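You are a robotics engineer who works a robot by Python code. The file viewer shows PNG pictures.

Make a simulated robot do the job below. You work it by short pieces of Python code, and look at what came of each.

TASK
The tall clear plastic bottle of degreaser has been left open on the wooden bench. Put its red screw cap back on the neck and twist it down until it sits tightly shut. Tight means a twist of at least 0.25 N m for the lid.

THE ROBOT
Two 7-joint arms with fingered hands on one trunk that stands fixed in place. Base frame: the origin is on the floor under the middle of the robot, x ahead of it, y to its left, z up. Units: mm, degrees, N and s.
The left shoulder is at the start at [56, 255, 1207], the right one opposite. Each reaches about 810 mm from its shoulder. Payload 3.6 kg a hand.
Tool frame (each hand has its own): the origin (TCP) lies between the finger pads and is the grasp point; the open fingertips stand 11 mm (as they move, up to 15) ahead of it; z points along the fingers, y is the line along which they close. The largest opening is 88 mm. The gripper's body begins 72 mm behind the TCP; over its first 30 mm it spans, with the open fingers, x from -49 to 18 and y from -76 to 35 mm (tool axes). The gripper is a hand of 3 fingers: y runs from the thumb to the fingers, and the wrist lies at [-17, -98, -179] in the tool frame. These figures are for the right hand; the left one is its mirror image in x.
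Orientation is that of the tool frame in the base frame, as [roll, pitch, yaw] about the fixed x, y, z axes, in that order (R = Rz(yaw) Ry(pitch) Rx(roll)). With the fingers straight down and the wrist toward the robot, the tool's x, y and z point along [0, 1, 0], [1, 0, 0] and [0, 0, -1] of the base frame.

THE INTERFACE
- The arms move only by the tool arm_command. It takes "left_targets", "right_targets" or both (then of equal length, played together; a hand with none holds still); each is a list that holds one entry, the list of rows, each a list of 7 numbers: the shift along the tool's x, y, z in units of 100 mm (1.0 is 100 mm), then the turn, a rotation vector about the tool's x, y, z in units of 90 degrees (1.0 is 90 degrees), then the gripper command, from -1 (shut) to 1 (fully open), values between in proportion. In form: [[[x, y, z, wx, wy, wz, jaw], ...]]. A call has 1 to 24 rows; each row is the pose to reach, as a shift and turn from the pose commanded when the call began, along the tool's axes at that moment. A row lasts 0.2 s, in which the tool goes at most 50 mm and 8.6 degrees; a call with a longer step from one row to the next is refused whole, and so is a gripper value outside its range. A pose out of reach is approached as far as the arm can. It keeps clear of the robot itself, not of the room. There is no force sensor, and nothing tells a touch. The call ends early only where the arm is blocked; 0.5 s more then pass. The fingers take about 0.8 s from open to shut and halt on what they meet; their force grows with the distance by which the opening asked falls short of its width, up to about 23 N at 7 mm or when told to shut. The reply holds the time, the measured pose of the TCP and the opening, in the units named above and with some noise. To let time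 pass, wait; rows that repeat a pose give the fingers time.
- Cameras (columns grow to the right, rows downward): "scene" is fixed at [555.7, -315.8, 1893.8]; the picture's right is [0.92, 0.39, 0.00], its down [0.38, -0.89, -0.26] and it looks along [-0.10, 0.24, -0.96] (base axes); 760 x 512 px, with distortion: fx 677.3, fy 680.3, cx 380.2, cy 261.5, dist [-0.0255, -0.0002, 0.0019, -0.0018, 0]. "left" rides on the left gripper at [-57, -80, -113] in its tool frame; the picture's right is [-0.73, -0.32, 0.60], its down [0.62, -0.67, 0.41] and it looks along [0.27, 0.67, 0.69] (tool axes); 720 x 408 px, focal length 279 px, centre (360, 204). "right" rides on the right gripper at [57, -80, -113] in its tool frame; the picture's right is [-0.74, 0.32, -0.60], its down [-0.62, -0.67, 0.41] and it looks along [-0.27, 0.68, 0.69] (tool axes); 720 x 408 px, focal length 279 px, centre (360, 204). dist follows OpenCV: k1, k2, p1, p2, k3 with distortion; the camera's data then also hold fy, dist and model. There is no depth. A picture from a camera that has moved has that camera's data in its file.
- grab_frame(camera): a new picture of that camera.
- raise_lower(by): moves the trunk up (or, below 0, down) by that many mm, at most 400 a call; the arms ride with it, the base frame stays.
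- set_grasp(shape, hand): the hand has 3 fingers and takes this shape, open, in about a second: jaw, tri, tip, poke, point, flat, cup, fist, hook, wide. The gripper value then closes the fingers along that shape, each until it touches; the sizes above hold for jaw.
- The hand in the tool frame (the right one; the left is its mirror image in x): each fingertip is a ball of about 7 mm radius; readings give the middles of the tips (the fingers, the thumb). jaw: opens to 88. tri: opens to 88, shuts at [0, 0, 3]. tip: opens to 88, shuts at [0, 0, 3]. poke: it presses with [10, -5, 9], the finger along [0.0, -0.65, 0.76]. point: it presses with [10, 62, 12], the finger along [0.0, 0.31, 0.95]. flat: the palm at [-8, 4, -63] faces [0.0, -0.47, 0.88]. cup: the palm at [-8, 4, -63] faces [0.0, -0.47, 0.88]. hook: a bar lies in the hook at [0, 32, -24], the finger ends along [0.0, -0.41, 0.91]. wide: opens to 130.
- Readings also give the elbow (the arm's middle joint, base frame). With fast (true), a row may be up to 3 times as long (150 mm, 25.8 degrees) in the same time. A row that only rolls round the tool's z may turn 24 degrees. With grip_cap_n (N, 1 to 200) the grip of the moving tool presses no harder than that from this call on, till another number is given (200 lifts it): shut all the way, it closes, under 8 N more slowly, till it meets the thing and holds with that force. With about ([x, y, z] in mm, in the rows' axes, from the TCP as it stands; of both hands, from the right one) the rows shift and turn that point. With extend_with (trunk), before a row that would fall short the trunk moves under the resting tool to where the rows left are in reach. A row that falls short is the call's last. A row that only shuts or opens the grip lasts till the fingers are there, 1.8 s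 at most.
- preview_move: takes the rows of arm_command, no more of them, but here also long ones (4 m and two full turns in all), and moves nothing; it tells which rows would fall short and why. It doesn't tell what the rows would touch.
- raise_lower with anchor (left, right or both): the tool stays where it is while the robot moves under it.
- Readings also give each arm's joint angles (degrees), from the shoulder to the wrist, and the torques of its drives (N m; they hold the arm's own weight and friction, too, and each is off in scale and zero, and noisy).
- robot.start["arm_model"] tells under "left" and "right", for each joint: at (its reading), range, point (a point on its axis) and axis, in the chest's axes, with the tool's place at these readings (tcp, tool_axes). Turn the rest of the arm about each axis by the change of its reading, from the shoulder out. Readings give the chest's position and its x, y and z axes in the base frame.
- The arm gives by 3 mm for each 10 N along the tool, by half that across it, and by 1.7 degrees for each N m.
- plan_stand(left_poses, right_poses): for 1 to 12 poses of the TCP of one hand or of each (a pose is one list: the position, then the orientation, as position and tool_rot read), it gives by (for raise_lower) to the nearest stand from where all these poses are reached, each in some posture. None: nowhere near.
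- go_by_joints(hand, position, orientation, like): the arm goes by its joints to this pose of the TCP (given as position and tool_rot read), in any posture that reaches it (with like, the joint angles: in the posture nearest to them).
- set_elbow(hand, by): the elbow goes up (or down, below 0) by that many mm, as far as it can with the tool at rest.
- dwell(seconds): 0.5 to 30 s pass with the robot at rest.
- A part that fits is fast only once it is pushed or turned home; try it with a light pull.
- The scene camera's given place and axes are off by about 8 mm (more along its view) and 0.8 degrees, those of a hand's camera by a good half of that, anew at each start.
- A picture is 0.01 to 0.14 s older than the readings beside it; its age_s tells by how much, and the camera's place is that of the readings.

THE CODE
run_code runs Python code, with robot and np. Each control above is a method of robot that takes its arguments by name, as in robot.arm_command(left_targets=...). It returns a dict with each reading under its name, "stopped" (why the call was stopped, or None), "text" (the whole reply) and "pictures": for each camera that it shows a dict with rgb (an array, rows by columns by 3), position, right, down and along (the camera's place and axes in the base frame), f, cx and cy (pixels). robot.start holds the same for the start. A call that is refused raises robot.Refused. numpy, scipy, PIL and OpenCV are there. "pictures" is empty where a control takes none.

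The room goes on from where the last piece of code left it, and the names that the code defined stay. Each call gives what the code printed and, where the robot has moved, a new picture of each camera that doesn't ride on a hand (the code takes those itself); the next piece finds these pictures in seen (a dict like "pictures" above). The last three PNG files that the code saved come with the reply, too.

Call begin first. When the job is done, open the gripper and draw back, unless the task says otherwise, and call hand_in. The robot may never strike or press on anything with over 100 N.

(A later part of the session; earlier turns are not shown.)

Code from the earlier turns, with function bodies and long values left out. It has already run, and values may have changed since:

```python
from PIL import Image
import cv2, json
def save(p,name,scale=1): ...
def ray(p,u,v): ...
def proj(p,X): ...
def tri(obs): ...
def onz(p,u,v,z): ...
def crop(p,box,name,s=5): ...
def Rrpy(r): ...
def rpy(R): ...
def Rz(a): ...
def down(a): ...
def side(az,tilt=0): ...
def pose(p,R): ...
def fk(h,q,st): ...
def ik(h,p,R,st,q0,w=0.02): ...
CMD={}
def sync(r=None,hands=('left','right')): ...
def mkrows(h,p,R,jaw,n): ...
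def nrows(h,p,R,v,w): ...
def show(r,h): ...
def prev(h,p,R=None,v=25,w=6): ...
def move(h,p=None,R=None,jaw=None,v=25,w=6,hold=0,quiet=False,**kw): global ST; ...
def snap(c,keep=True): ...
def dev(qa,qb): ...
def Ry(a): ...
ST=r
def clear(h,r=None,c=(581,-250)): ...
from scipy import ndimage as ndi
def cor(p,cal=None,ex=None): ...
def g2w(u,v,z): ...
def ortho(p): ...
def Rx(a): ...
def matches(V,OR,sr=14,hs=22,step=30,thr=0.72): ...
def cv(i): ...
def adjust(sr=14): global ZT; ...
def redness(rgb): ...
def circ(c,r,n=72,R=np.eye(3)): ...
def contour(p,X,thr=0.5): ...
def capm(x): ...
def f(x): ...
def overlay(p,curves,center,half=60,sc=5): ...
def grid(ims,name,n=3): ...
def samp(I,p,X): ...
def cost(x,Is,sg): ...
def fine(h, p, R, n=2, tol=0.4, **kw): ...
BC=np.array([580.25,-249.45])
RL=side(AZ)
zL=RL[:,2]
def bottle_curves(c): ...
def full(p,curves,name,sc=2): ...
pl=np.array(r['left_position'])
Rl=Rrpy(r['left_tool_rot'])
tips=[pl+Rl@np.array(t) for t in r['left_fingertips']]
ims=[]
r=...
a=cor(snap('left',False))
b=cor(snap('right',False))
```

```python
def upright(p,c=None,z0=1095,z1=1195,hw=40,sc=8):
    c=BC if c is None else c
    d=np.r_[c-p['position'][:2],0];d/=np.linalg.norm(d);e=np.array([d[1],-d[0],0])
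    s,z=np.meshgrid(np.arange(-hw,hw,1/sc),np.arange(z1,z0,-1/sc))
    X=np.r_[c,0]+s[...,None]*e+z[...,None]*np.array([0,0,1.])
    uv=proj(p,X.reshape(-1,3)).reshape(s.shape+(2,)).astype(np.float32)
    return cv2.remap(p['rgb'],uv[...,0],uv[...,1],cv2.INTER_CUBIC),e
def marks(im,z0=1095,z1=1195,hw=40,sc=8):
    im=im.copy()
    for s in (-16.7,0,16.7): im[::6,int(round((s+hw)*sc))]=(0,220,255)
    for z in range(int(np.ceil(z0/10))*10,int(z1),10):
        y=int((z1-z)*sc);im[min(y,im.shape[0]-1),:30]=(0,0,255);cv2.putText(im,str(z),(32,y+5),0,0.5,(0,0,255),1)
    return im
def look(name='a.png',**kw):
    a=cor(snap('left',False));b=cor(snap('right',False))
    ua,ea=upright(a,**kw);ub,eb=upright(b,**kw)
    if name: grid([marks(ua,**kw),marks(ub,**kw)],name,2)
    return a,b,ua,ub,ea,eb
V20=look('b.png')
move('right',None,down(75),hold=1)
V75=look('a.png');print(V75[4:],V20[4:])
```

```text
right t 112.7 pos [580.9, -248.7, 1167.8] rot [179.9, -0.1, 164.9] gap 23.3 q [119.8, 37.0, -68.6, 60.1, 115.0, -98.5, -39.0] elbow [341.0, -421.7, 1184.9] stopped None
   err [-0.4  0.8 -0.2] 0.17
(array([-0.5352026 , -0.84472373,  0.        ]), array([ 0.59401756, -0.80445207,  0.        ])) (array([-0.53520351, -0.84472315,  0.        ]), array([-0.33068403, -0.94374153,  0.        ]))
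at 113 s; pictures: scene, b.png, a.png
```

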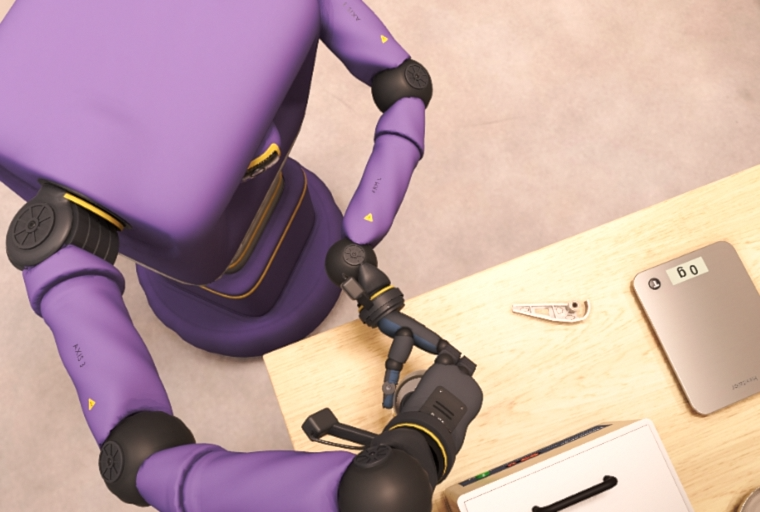

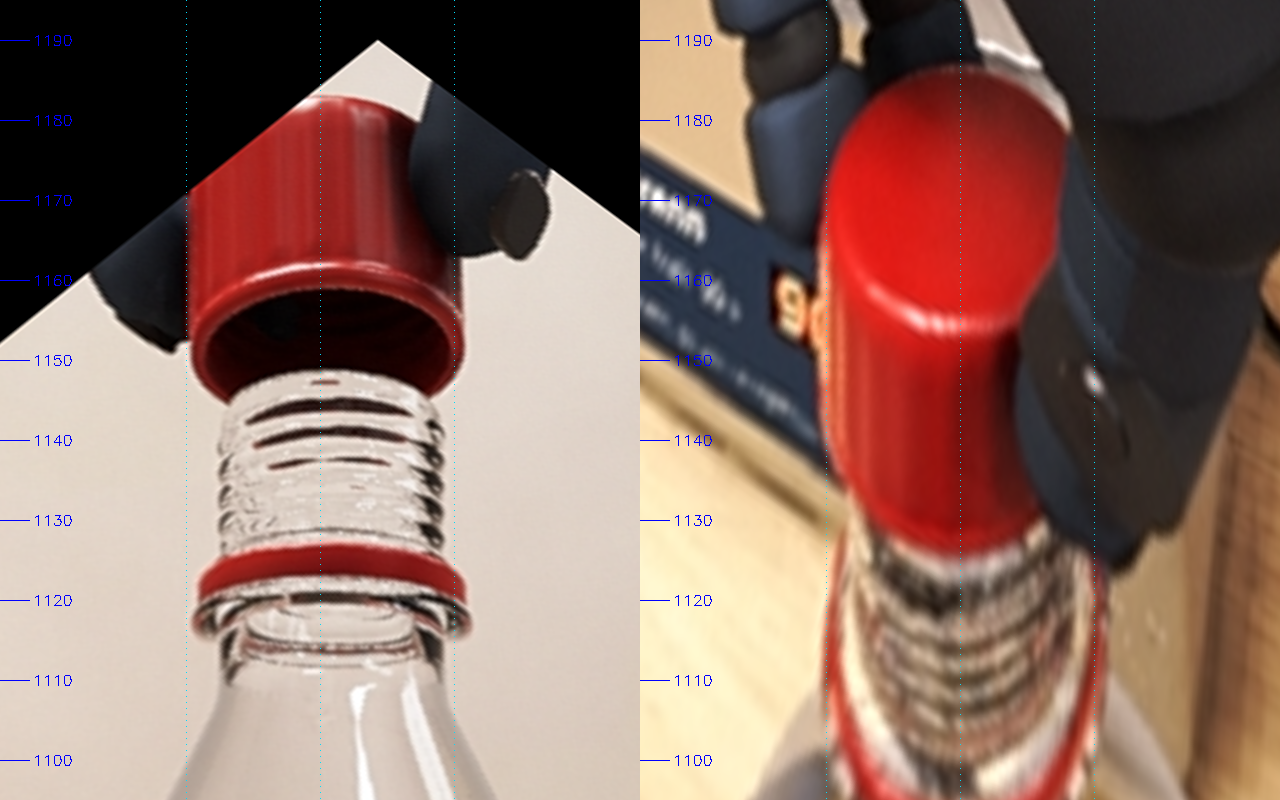

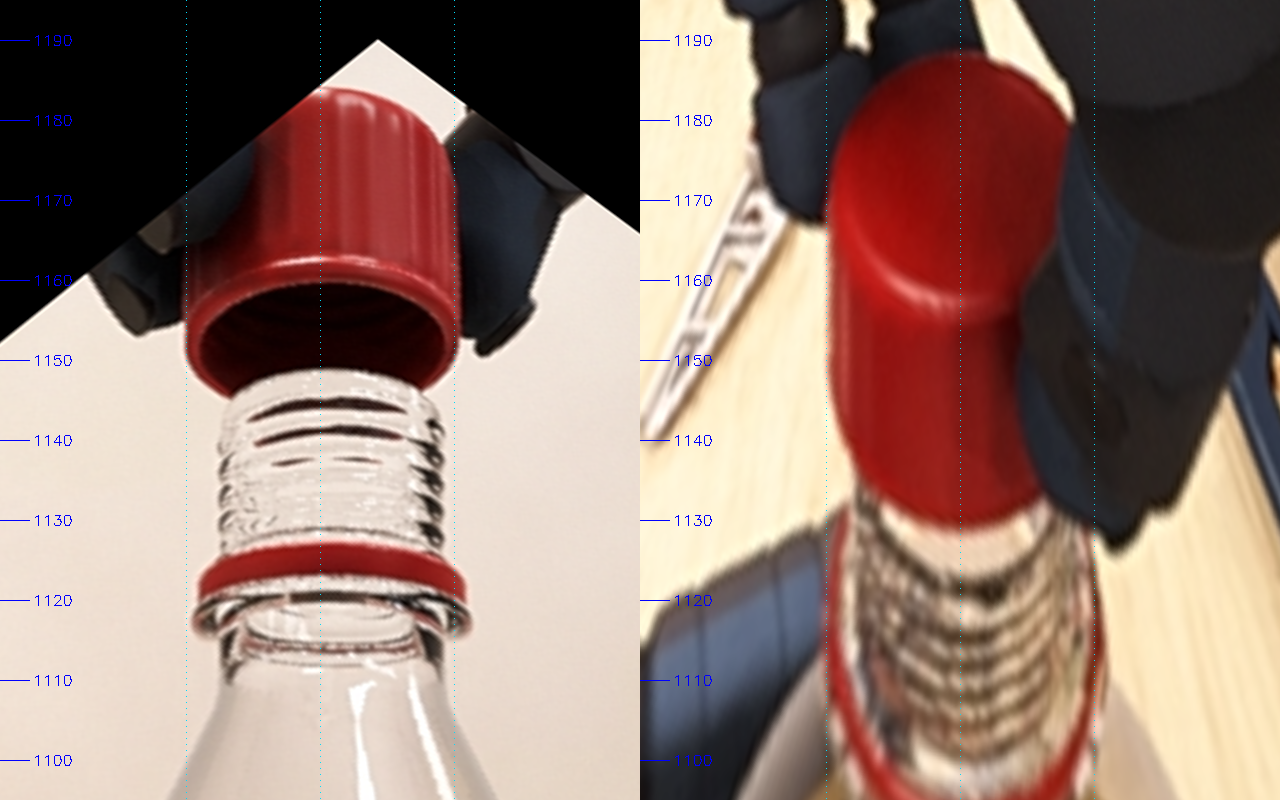

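```python
PX=CMD['right'][0][:2]+[-1.25,-0.6]
move('right',list(PX)+[1160],down(75),v=4,hold=1);print(ST['right_joint torques'])
V=look('a.png')
```

```text
right t 113.6 pos [576.9, -250.7, 1161.2] rot [179.9, -0.1, 164.9] gap 23.3 q [118.7, 38.2, -68.4, 62.6, 114.9, -97.5, -38.3] elbow [337.2, -424.1, 1179.0] stopped None
   err [-3.1 -0.7  1.2] 0.17
[20.1, -1.37, 6.66, 0.16, 0.31, 0.26, 0.03]
at 114 s; pictures: scene, a.png
```

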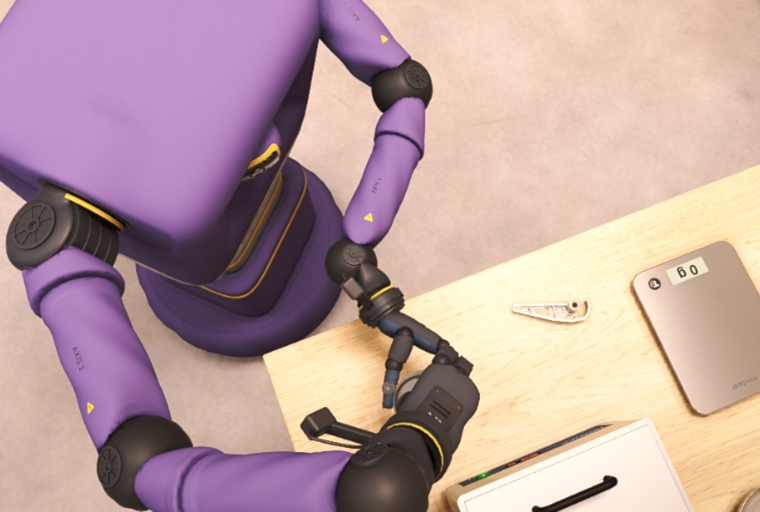

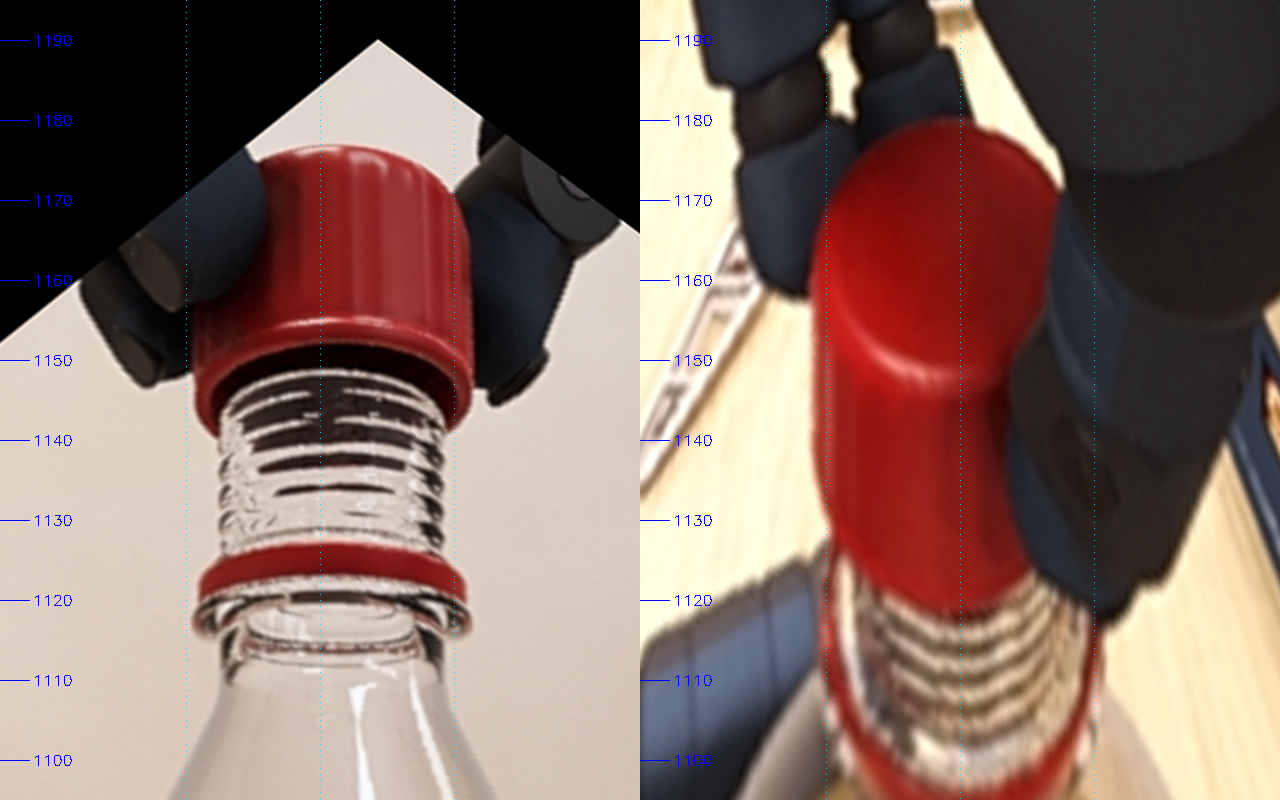

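```python
PX=PX+[1.2,-0.65]
move('right',list(PX)+[1159.5],down(75),v=4,hold=2);print(ST['right_joint torques'])
V=look('a.png')
```

```text
right t 114.3 pos [579.3, -251.5, 1160.3] rot [179.8, -0.1, 164.9] gap 23.3 q [118.6, 38.1, -68.4, 61.9, 114.8, -97.7, -38.7] elbow [340.0, -428.1, 1177.7] stopped None
   err [-1.9 -0.8  0.8] 0.25
[20.18, -1.59, 6.77, 0.53, 0.29, 0.21, 0.01]
at 114 s; pictures: scene, a.png
```

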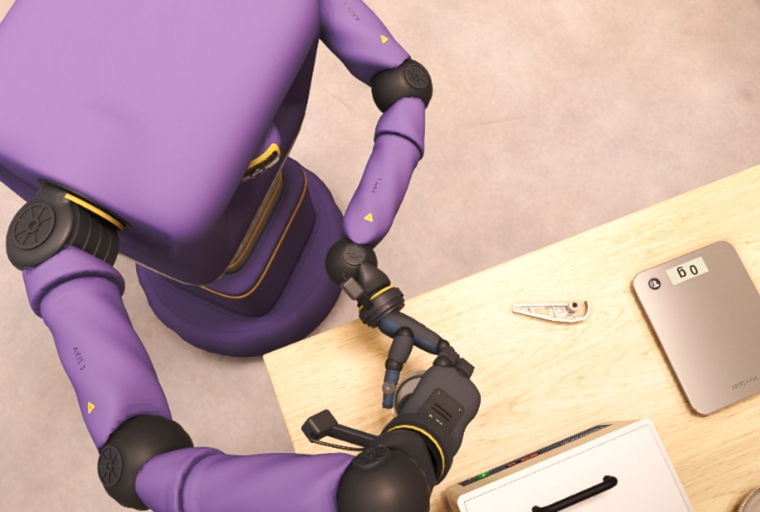

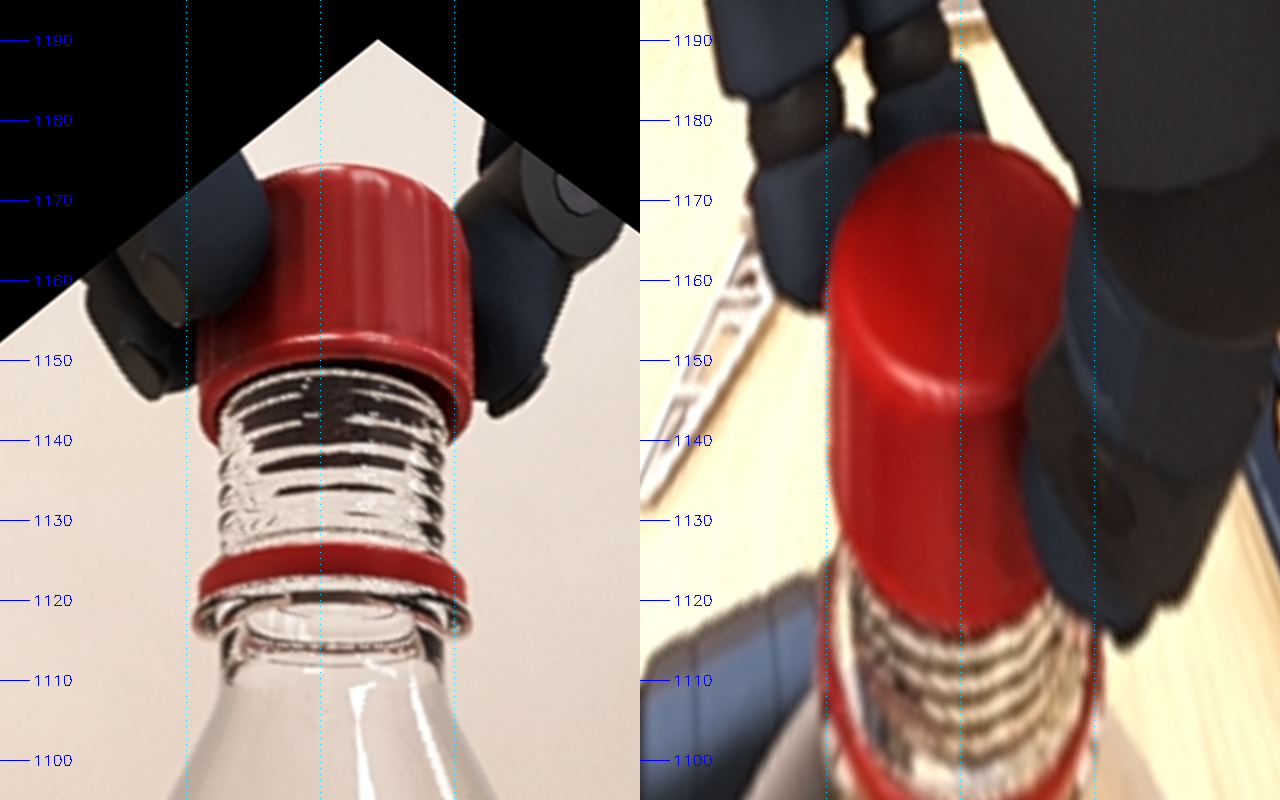

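```python
def capinfo(ua,z1=1195,hw=40,sc=8):
    rn=redness(ua);col=(rn[:,300:365].mean(1)>0.35)
    lab,n=ndi.label(col);runs=[(round(z1-s[0].start/sc,1),round(z1-s[0].stop/sc,1)) for s in ndi.find_objects(lab) if s[0].stop-s[0].start>8]
    return runs
PX=PX+[-0.1,0.4]
ims=[]
for z in (1157,1154.5,1152):
    r=move('right',list(PX)+[z],down(75),v=2,hold=2,quiet=True)
    V=look(None);ims.append(marks(V[2]))
    print(z,r['right_position'],capinfo(V[2]),r['right_joint torques'],r['left_position'])
grid(ims,'a.png',3)
```

```text
1157 [579.6, -250.0, 1158.1] [(1171.1, 1147.0), (1127.1, 1123.1)] [20.67, -0.97, 6.64, 0.1, 0.29, 0.21, 0.01] [578.9, -248.6, 1017.4]
1154.5 [578.9, -250.6, 1155.9] [(1168.5, 1144.1), (1127.2, 1123.1)] [20.27, -1.21, 6.73, 0.27, 0.29, 0.2, 0.0] [578.9, -248.6, 1017.4]
1152 [580.0, -251.7, 1151.9] [(1165.2, 1141.1), (1127.5, 1123.1)] [20.07, -1.45, 6.65, 0.31, 0.29, 0.21, -0.01] [578.9, -248.6, 1017.4]
at 117 s; pictures: scene, a.png
```

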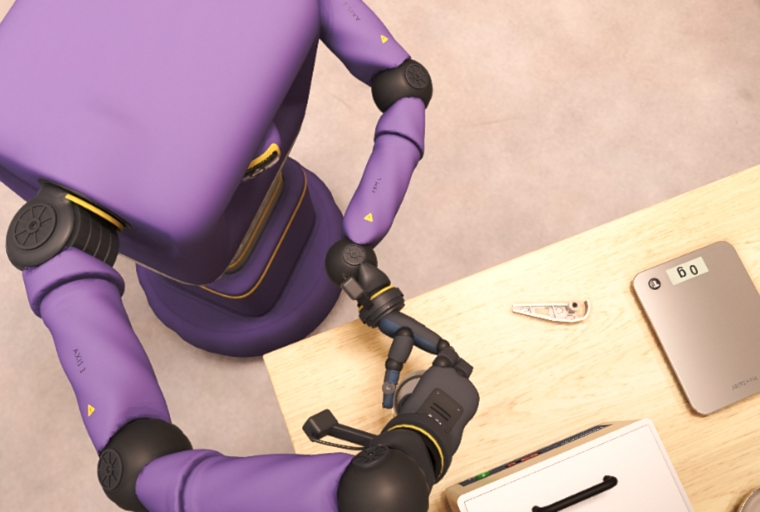

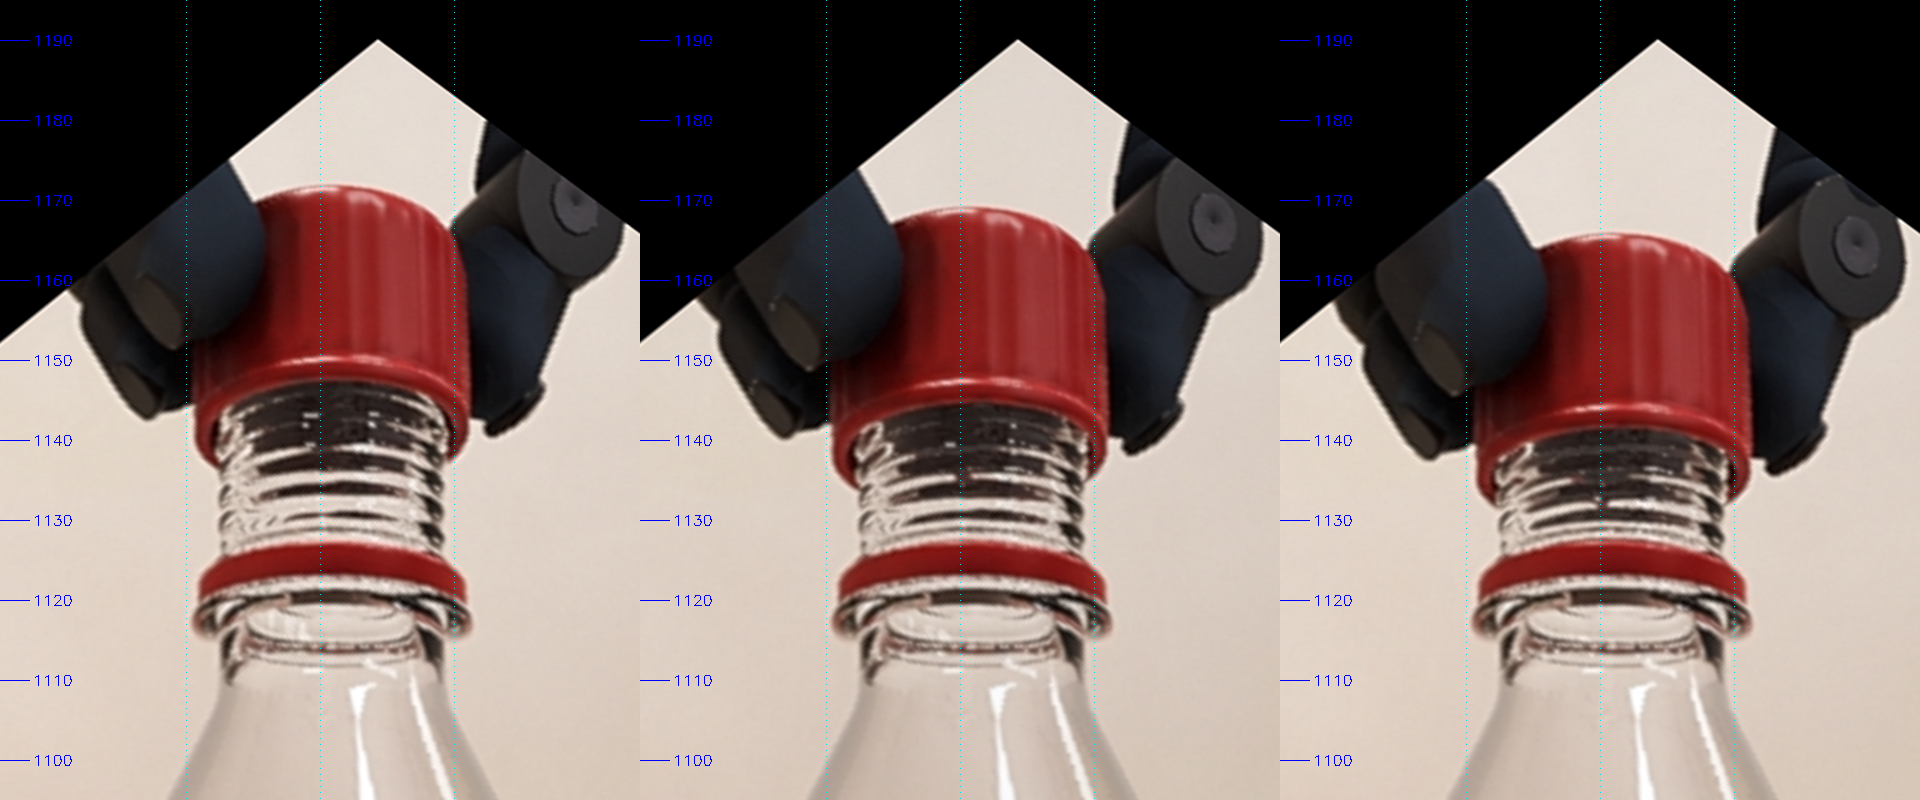

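```python
ims=[];last=1165.2
for z in (1150,1148,1146,1144,1142,1140):
    r=move('right',list(PX)+[z],down(75),v=2,hold=2,quiet=True)
    V=look(None);ims.append(marks(V[2])[150:750]);ci=capinfo(V[2])
    print(z,r['right_position'],ci,r['right_joint torques'],r['left_position'])
    if last-ci[0][0]<1.0: break
    last=ci[0][0]
grid(ims,'a.png',3)
```

```text
1150 [579.4, -251.4, 1150.8] [(1162.8, 1138.9), (1127.6, 1123.1)] [20.27, -1.15, 6.77, 0.16, 0.27, 0.24, 0.06] [578.8, -248.6, 1017.4]
1148 [578.5, -250.4, 1147.8] [(1161.1, 1137.0), (1127.8, 1123.1)] [20.56, -1.26, 6.85, 0.32, 0.29, 0.24, 0.02] [578.9, -248.6, 1017.4]
1146 [581.1, -250.4, 1145.4] [(1159.2, 1135.4), (1127.8, 1123.1)] [20.23, -1.33, 6.81, 0.42, 0.31, 0.27, 0.04] [578.8, -248.6, 1017.4]
1144 [579.9, -250.3, 1144.4] [(1156.5, 1132.8), (1128.0, 1123.2)] [19.62, -1.1, 6.91, 0.2, 0.28, 0.27, -0.01] [578.9, -248.3, 1017.4]
1142 [579.5, -250.3, 1144.1] [(1156.6, 1132.8), (1128.0, 1123.2)] [18.37, -2.06, 5.7, 0.16, 0.18, 0.15, -0.01] [578.7, -248.4, 1017.4]
at 121 s; pictures: scene, a.png
```

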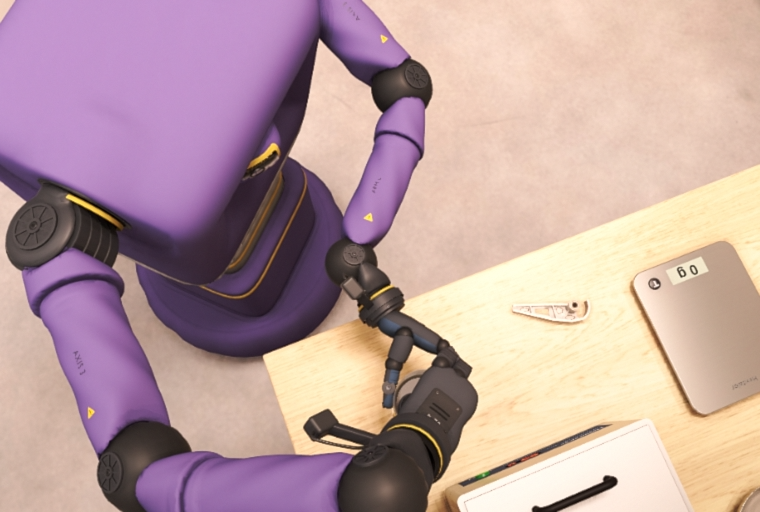

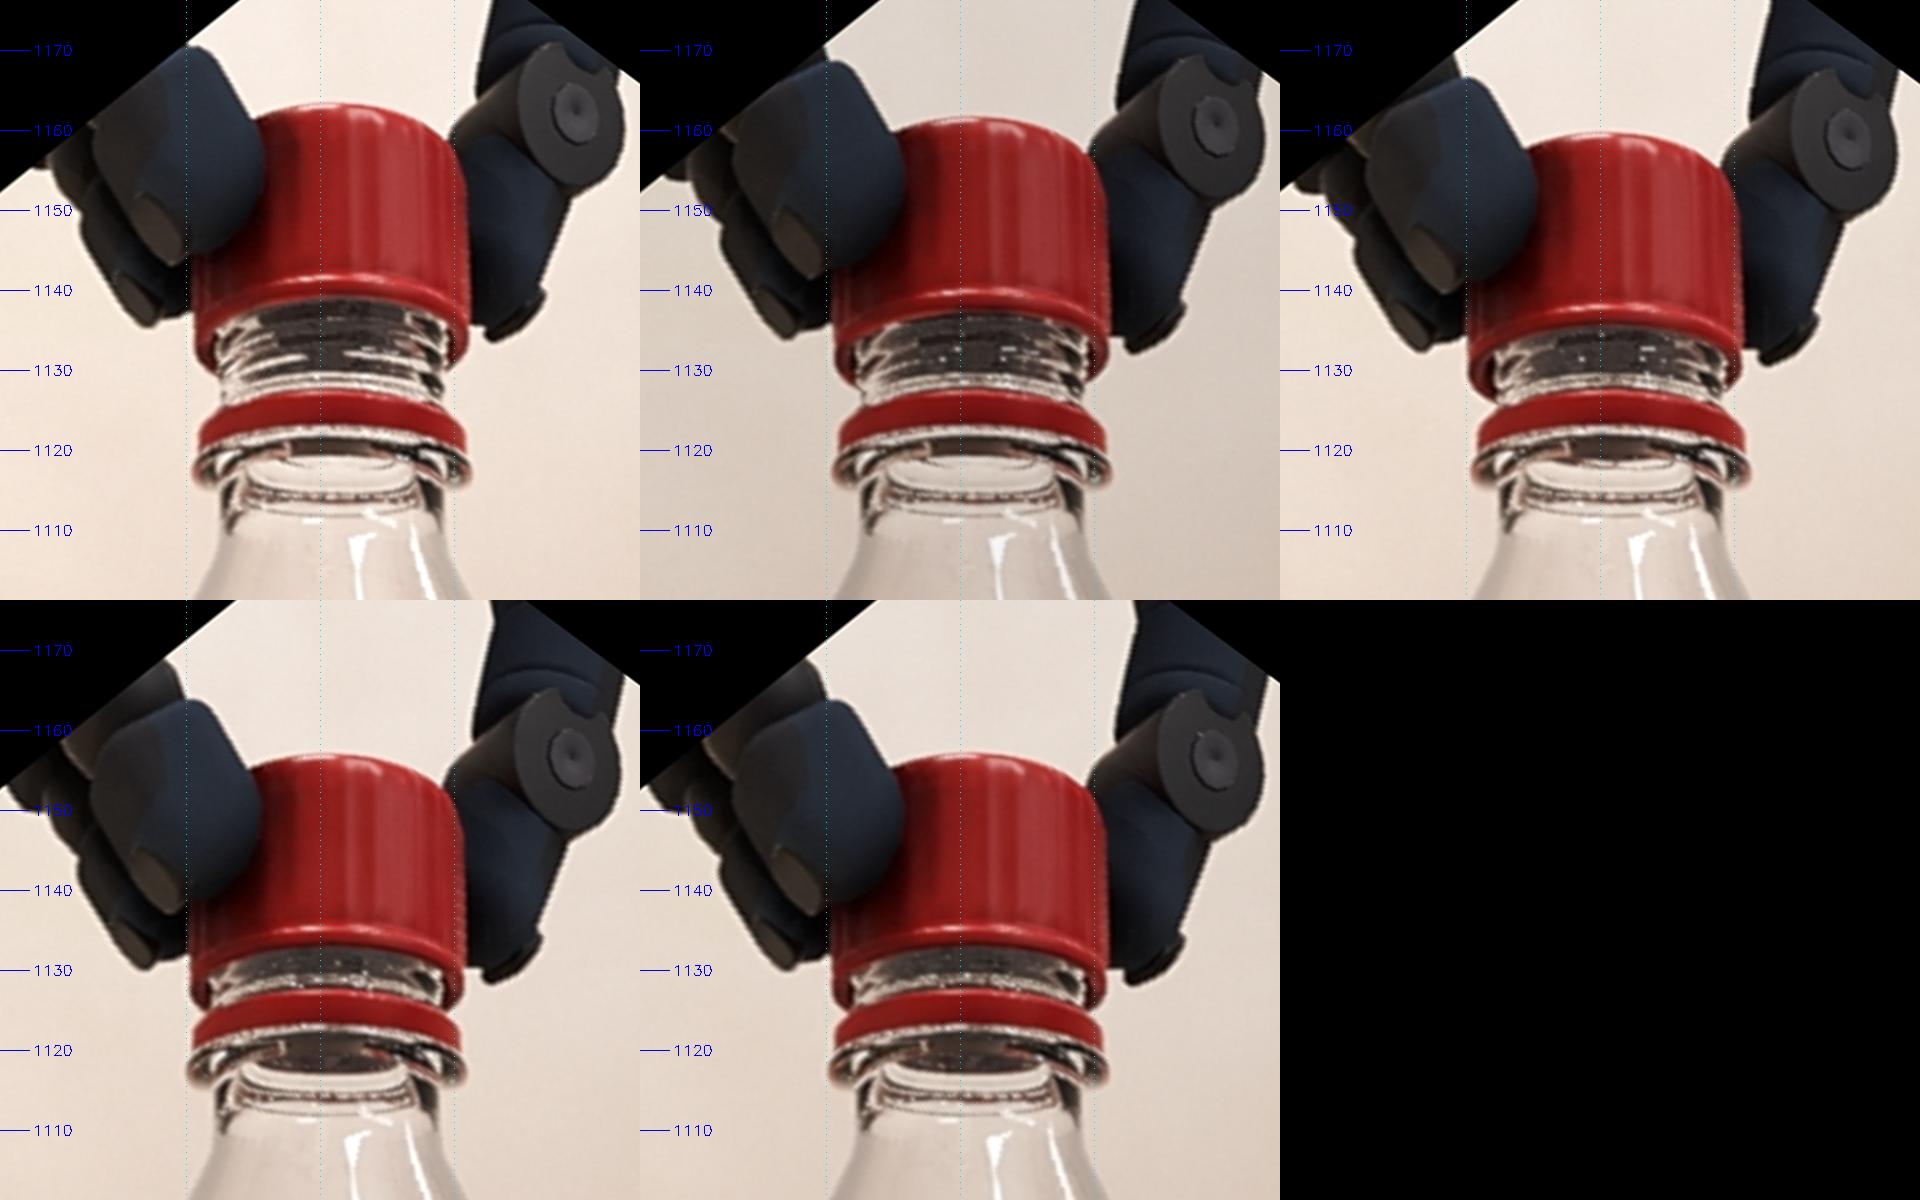

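```python
def yaw_of(r): 
    R=Rrpy(r['right_tool_rot']);return np.degrees(np.arctan2(R[1,1],R[0,1]))
REF=cor(snap('left',False))
def label_strip(p,c=None):
    c=BC if c is None else c
    th,z=np.meshgrid(np.radians(np.arange(100,200,0.25)),np.arange(1045,905,-0.25))
    X=np.stack([c[0]+38*np.cos(th),c[1]+38*np.sin(th),z],-1)
    uv=proj(p,X.reshape(-1,3)).reshape(th.shape+(2,)).astype(np.float32)
    return cv2.remap(p['rgb'],uv[...,0],uv[...,1],cv2.INTER_CUBIC)
LS0=label_strip(REF)
def bottle_turn(p):
    s=label_strip(p);T=LS0[50:110,130:270].astype(np.float32).mean(2)
    C=cv2.matchTemplate(s[30:130].astype(np.float32).mean(2),T,cv2.TM_CCOEFF_NORMED);y,x=np.unravel_index(C.argmax(),C.shape)
    return (x-130)*0.25,round(float(C.max()),2)
ZC=1142.
def twist(a,dz,w=6):
    global ZC
    ZC-=dz
    r=move('right',list(PX)+[ZC],down(a),w=w,hold=1,quiet=True)
    V=look(None)
    print('cmd',a,round(ZC,1),'yaw',round(yaw_of(r),1),r['right_position'],'gap',r['right_finger_gap'],capinfo(V[2]),'tq',r['right_joint torques'],'L',r['left_joint torques'][4:],'bottle',bottle_turn(V[0]))
    return V
ims=[]
for a in (45,15,-15,-40):
    V=twist(a,0.27);ims.append(marks(V[2])[150:750])
grid(ims,'a.png',2);Image.fromarray(np.hstack([LS0,label_strip(V[0])])).save('b.png')
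show(ST,'right')
```

```text
cmd 45 1141.7 yaw 44.9 [579.2, -249.3, 1144.1] gap 23.2 [(1156.4, 1132.9), (1128.5, 1123.8)] tq [16.82, -2.28, 6.05, -0.45, -0.05, 0.21, 0.05] L [-0.54, 0.13, -0.16] bottle (np.float64(-0.75), 0.98)
cmd 15 1141.5 yaw 15.0 [579.3, -249.7, 1143.7] gap 23.2 [(1155.6, 1132.4), (1128.2, 1123.6)] tq [14.81, -2.43, 6.08, -0.73, -0.21, 0.13, 0.08] L [-0.92, -0.01, -0.1] bottle (np.float64(-0.25), 0.97)
cmd -15 1141.2 yaw -15.1 [579.4, -250.8, 1144.3] gap 23.2 [(1143.2, 1132.1), (1128.2, 1123.8)] tq [15.62, -1.65, 5.5, -0.93, -0.38, 0.04, 0.09] L [-0.7, 0.15, -0.19] bottle (np.float64(-0.25), 0.96)
cmd -40 1140.9 yaw -40.3 [579.1, -251.2, 1143.9] gap 23.2 [(1140.2, 1131.6), (1128.0, 1123.5)] tq [15.53, -1.6, 5.36, -1.28, -0.25, 0.0, 0.07] L [-0.82, -0.01, -0.15] bottle (np.float64(0.25), 0.96)
right t 126.7 pos [579.1, -251.2, 1143.9] rot [-180.0, -0.1, 49.7] gap 23.2 q [134.6, 36.1, -94.5, 90.4, 79.1, -106.1, 86.5] elbow [317.5, -414.0, 1235.2] stopped None
at 127 s; pictures: scene, a.png, b.png
```

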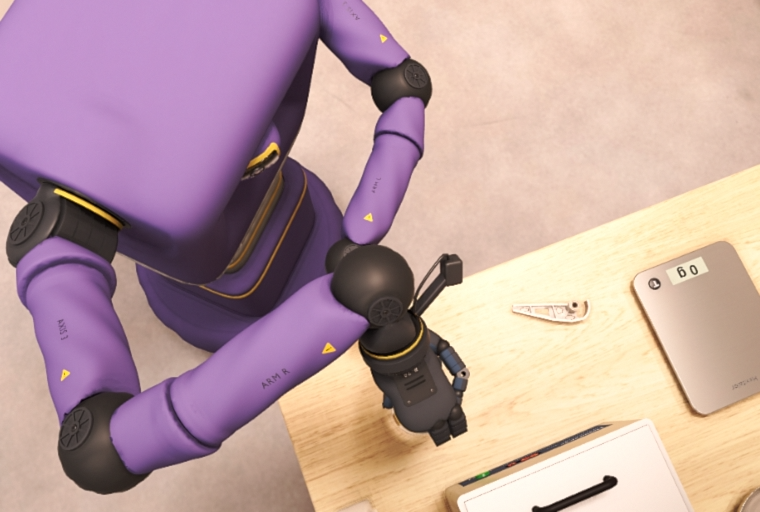

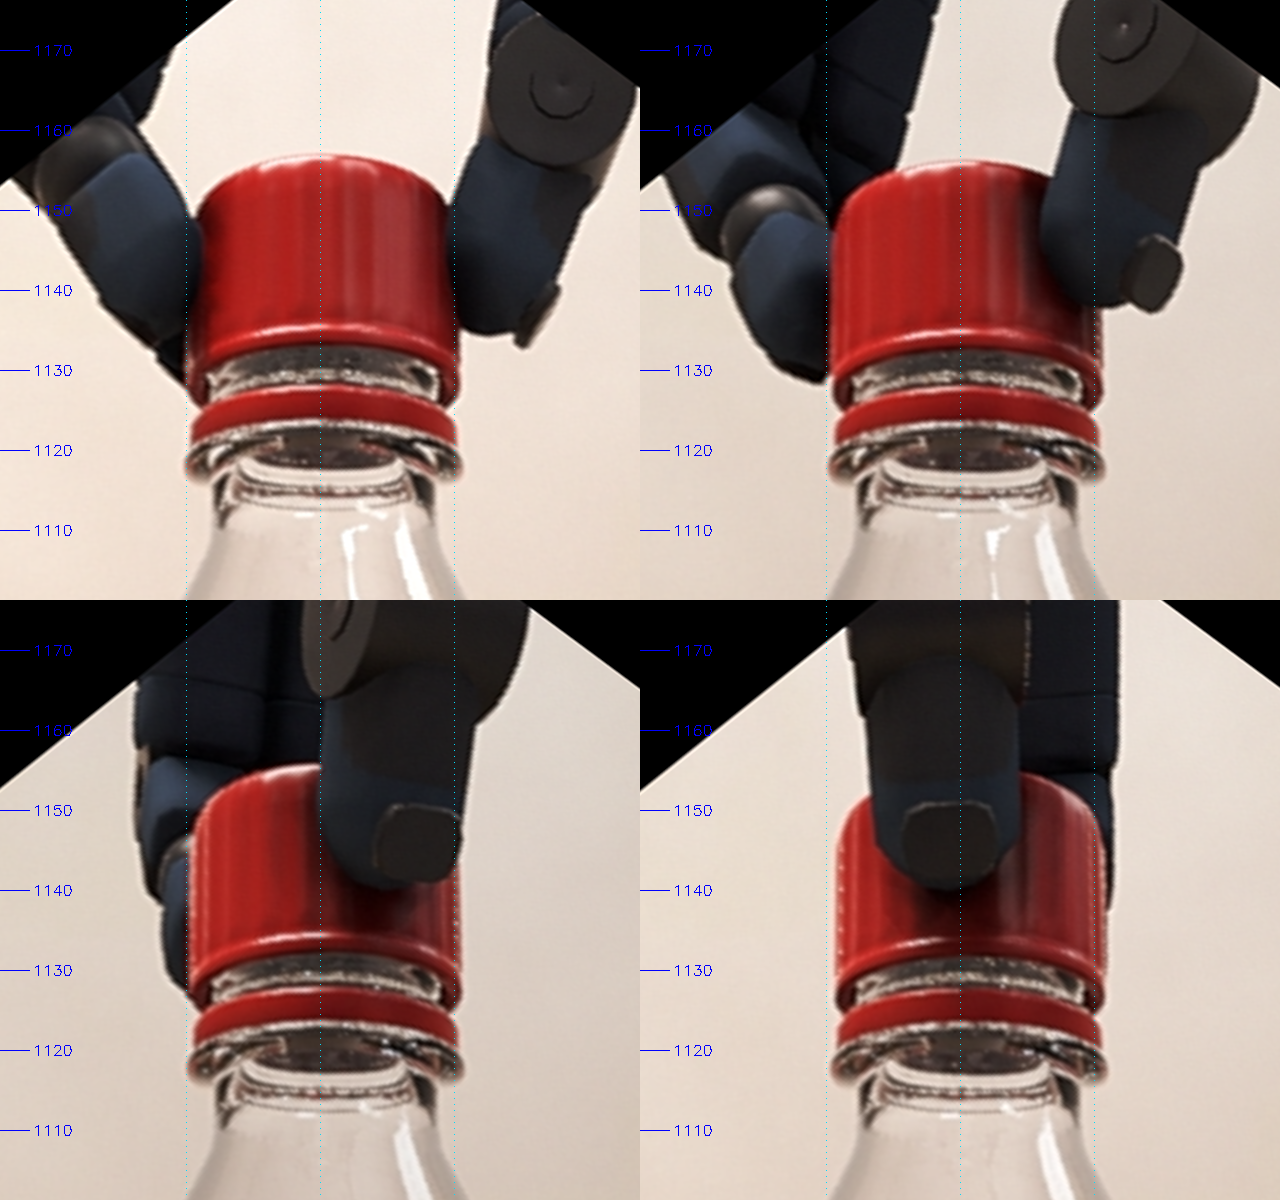

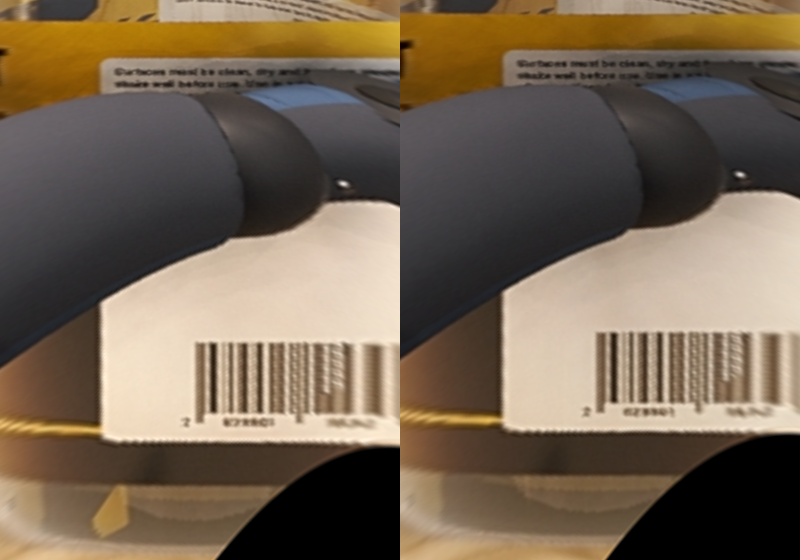

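```python
def bottle_turn(p):
    s=label_strip(p);T=LS0[330:450,80:300].astype(np.float32).mean(2)
    C=cv2.matchTemplate(s[300:480].astype(np.float32).mean(2),T,cv2.TM_CCOEFF_NORMED);y,x=np.unravel_index(C.argmax(),C.shape)
    return float((x-80)*0.25),round(float(C.max()),2)
def regrip(z,a=75):
    global ZC
    move('right',list(PX)+[z],None,quiet=True)
    move('right',jaw=0.15,quiet=True)
    move('right',list(PX)+[z],down(a),w=7,hold=1,quiet=True)
    V=look(None);print('open',ST['right_position'],ST['right_joint torques'],capinfo(V[2]))
    move('right',jaw=-0.25,quiet=True)
    r=move('right',jaw=-1,quiet=True,hold=1);ZC=z
    print('shut',r['right_position'],r['right_finger_gap'],r['right_fingertips'],r['right_joint torques'])
    return V
V=regrip(1142.7)
ims=[marks(V[2])[150:750]]
ZC-=0.8
for a in (45,15,-15,-40):
    V=twist(a,0.29);ims.append(marks(V[2])[150:750])
grid(ims,'a.png',3)
```

```text
open [578.9, -250.3, 1143.5] [19.58, -1.7, 7.09, -0.27, 0.23, 0.24, 0.06] [(1155.5, 1131.9), (1128.6, 1123.9)]
shut [578.8, -250.3, 1143.6] 25.2 [[10.4, 20.2, 2.3], [-9.5, 20.1, 2.5], [0.2, -20.4, 1.4]] [20.61, -1.85, 7.51, 0.13, 0.41, 0.35, 0.0]
cmd 45 1141.6 yaw 44.9 [578.4, -250.3, 1143.2] gap 24.6 [(1155.1, 1131.9), (1128.9, 1124.1)] tq [16.48, -2.11, 6.84, -0.84, -0.06, 0.32, -0.01] L [-0.53, -0.13, -0.19] bottle (2.25, 0.97)
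cmd 15 1141.3 yaw 14.8 [578.4, -249.6, 1142.9] gap 24.4 [(1154.5, 1131.2), (1128.6, 1123.9)] tq [16.26, -2.68, 7.34, -1.33, -0.21, 0.2, 0.0] L [-0.61, 0.07, -0.22] bottle (1.75, 0.98)
cmd -15 1141.0 yaw -15.1 [578.4, -249.9, 1142.7] gap 24.4 [(1142.9, 1130.8), (1128.4, 1123.9)] tq [15.67, -1.85, 7.21, -1.28, -0.43, 0.22, 0.0] L [-0.95, 0.0, -0.14] bottle (1.75, 0.99)
cmd -40 1140.7 yaw -39.8 [578.9, -249.8, 1142.4] gap 24.4 [(1139.4, 1130.5), (1128.2, 1123.8)] tq [16.48, -1.55, 6.53, -1.61, -0.55, 0.11, -0.01] L [-0.69, -0.03, -0.25] bottle (1.5, 0.99)
at 142 s; pictures: scene, a.png
```

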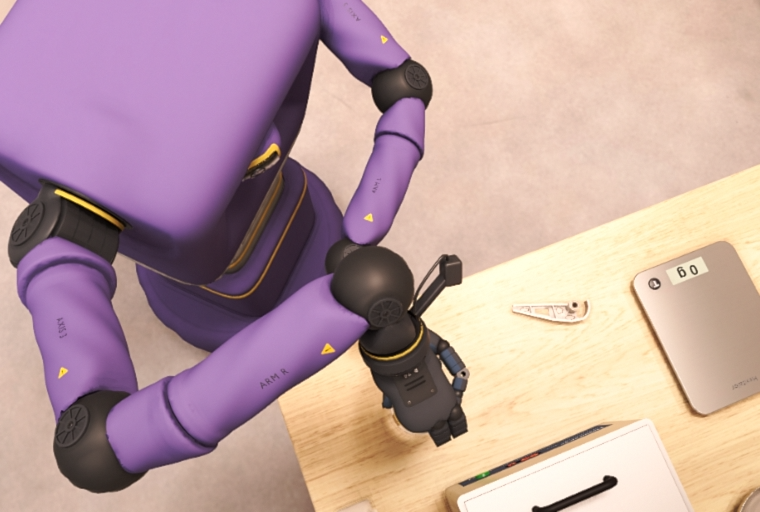

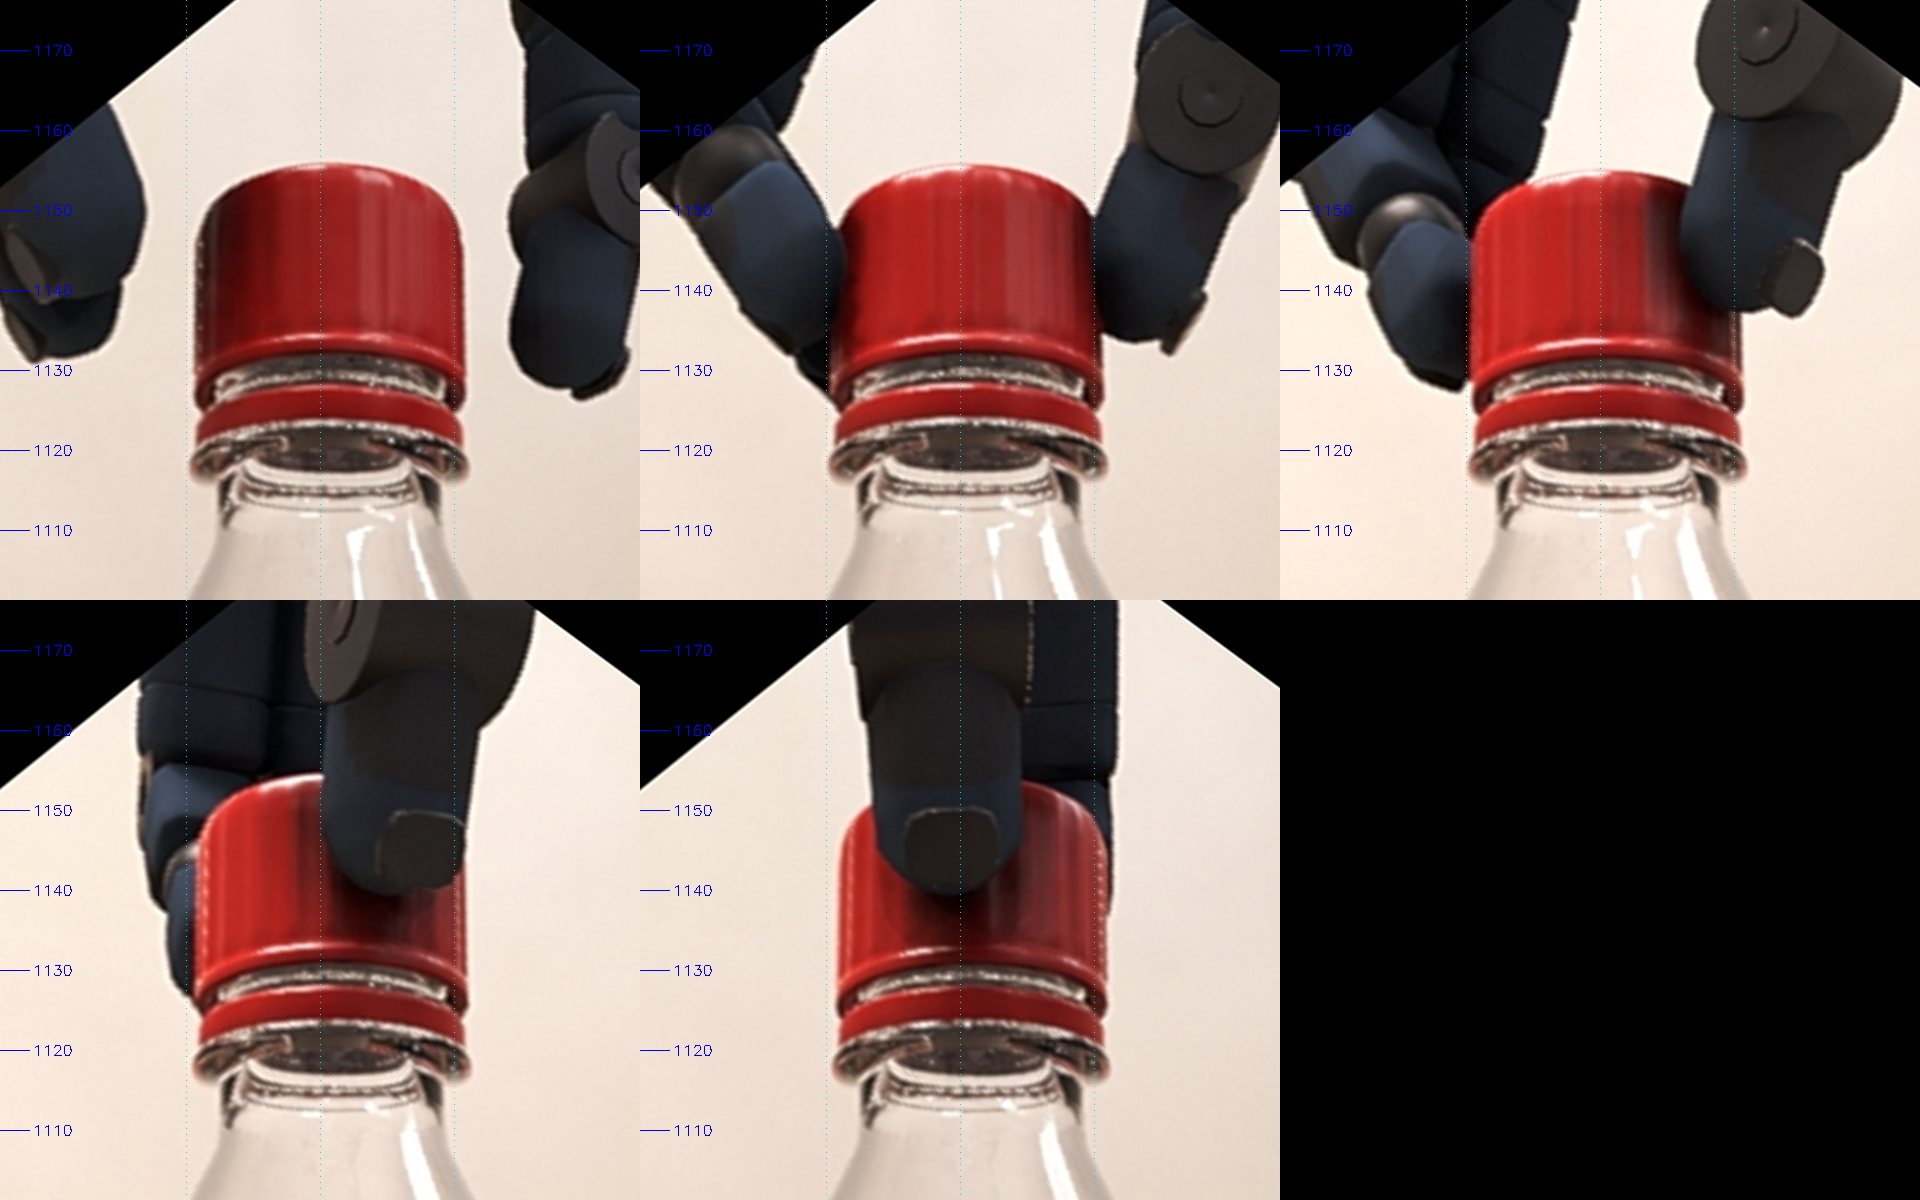

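```python
def stroke(angles,lim=0.18):
    ims=[];a0=75;b0=None
    for a in angles:
        V=twist(a,0.0097*(a0-a));a0=a;ims.append(marks(V[2])[230:650])
        b=bottle_turn(V[0])[0];b0=b if b0 is None else b0
        if abs(ST['right_joint torques'][6]-0.02)>lim or abs(b-b0)>4: print('resistance');break
    return ims
V=regrip(1141.5)
ZC-=0.5
ims=[marks(V[2])[230:650]]+stroke((55,35,15,-5,-25,-40))
grid(ims,'a.png',3)
```

```text
open [578.7, -250.1, 1142.9] [20.87, -1.8, 7.2, -0.22, 0.25, 0.18, 0.0] [(1154.0, 1130.6), (1128.8, 1124.0)]
shut [580.0, -251.2, 1143.4] 24.6 [[9.8, 20.3, 3.1], [-9.9, 19.5, 3.1], [0.4, -20.4, 2.2]] [20.58, -1.66, 7.19, -0.49, 0.22, 0.27, 0.02]
cmd 55 1140.8 yaw 54.9 [580.2, -250.9, 1143.2] gap 24.0 [(1153.4, 1130.1), (1128.5, 1123.8)] tq [17.9, -1.58, 6.49, -0.19, -0.11, 0.31, 0.13] L [-0.66, -0.03, -0.16] bottle (3.5, 0.94)
cmd 35 1140.6 yaw 35.6 [578.8, -250.4, 1140.7] gap 22.9 [(1152.6, 1131.9), (1131.8, 1129.4), (1127.9, 1123.1)] tq [16.97, -1.69, 6.76, -0.82, -0.29, 0.27, 0.25] L [-0.7, -0.09, -0.2] bottle (2.0, 0.96)
resistance
at 153 s; pictures: scene, a.png
```

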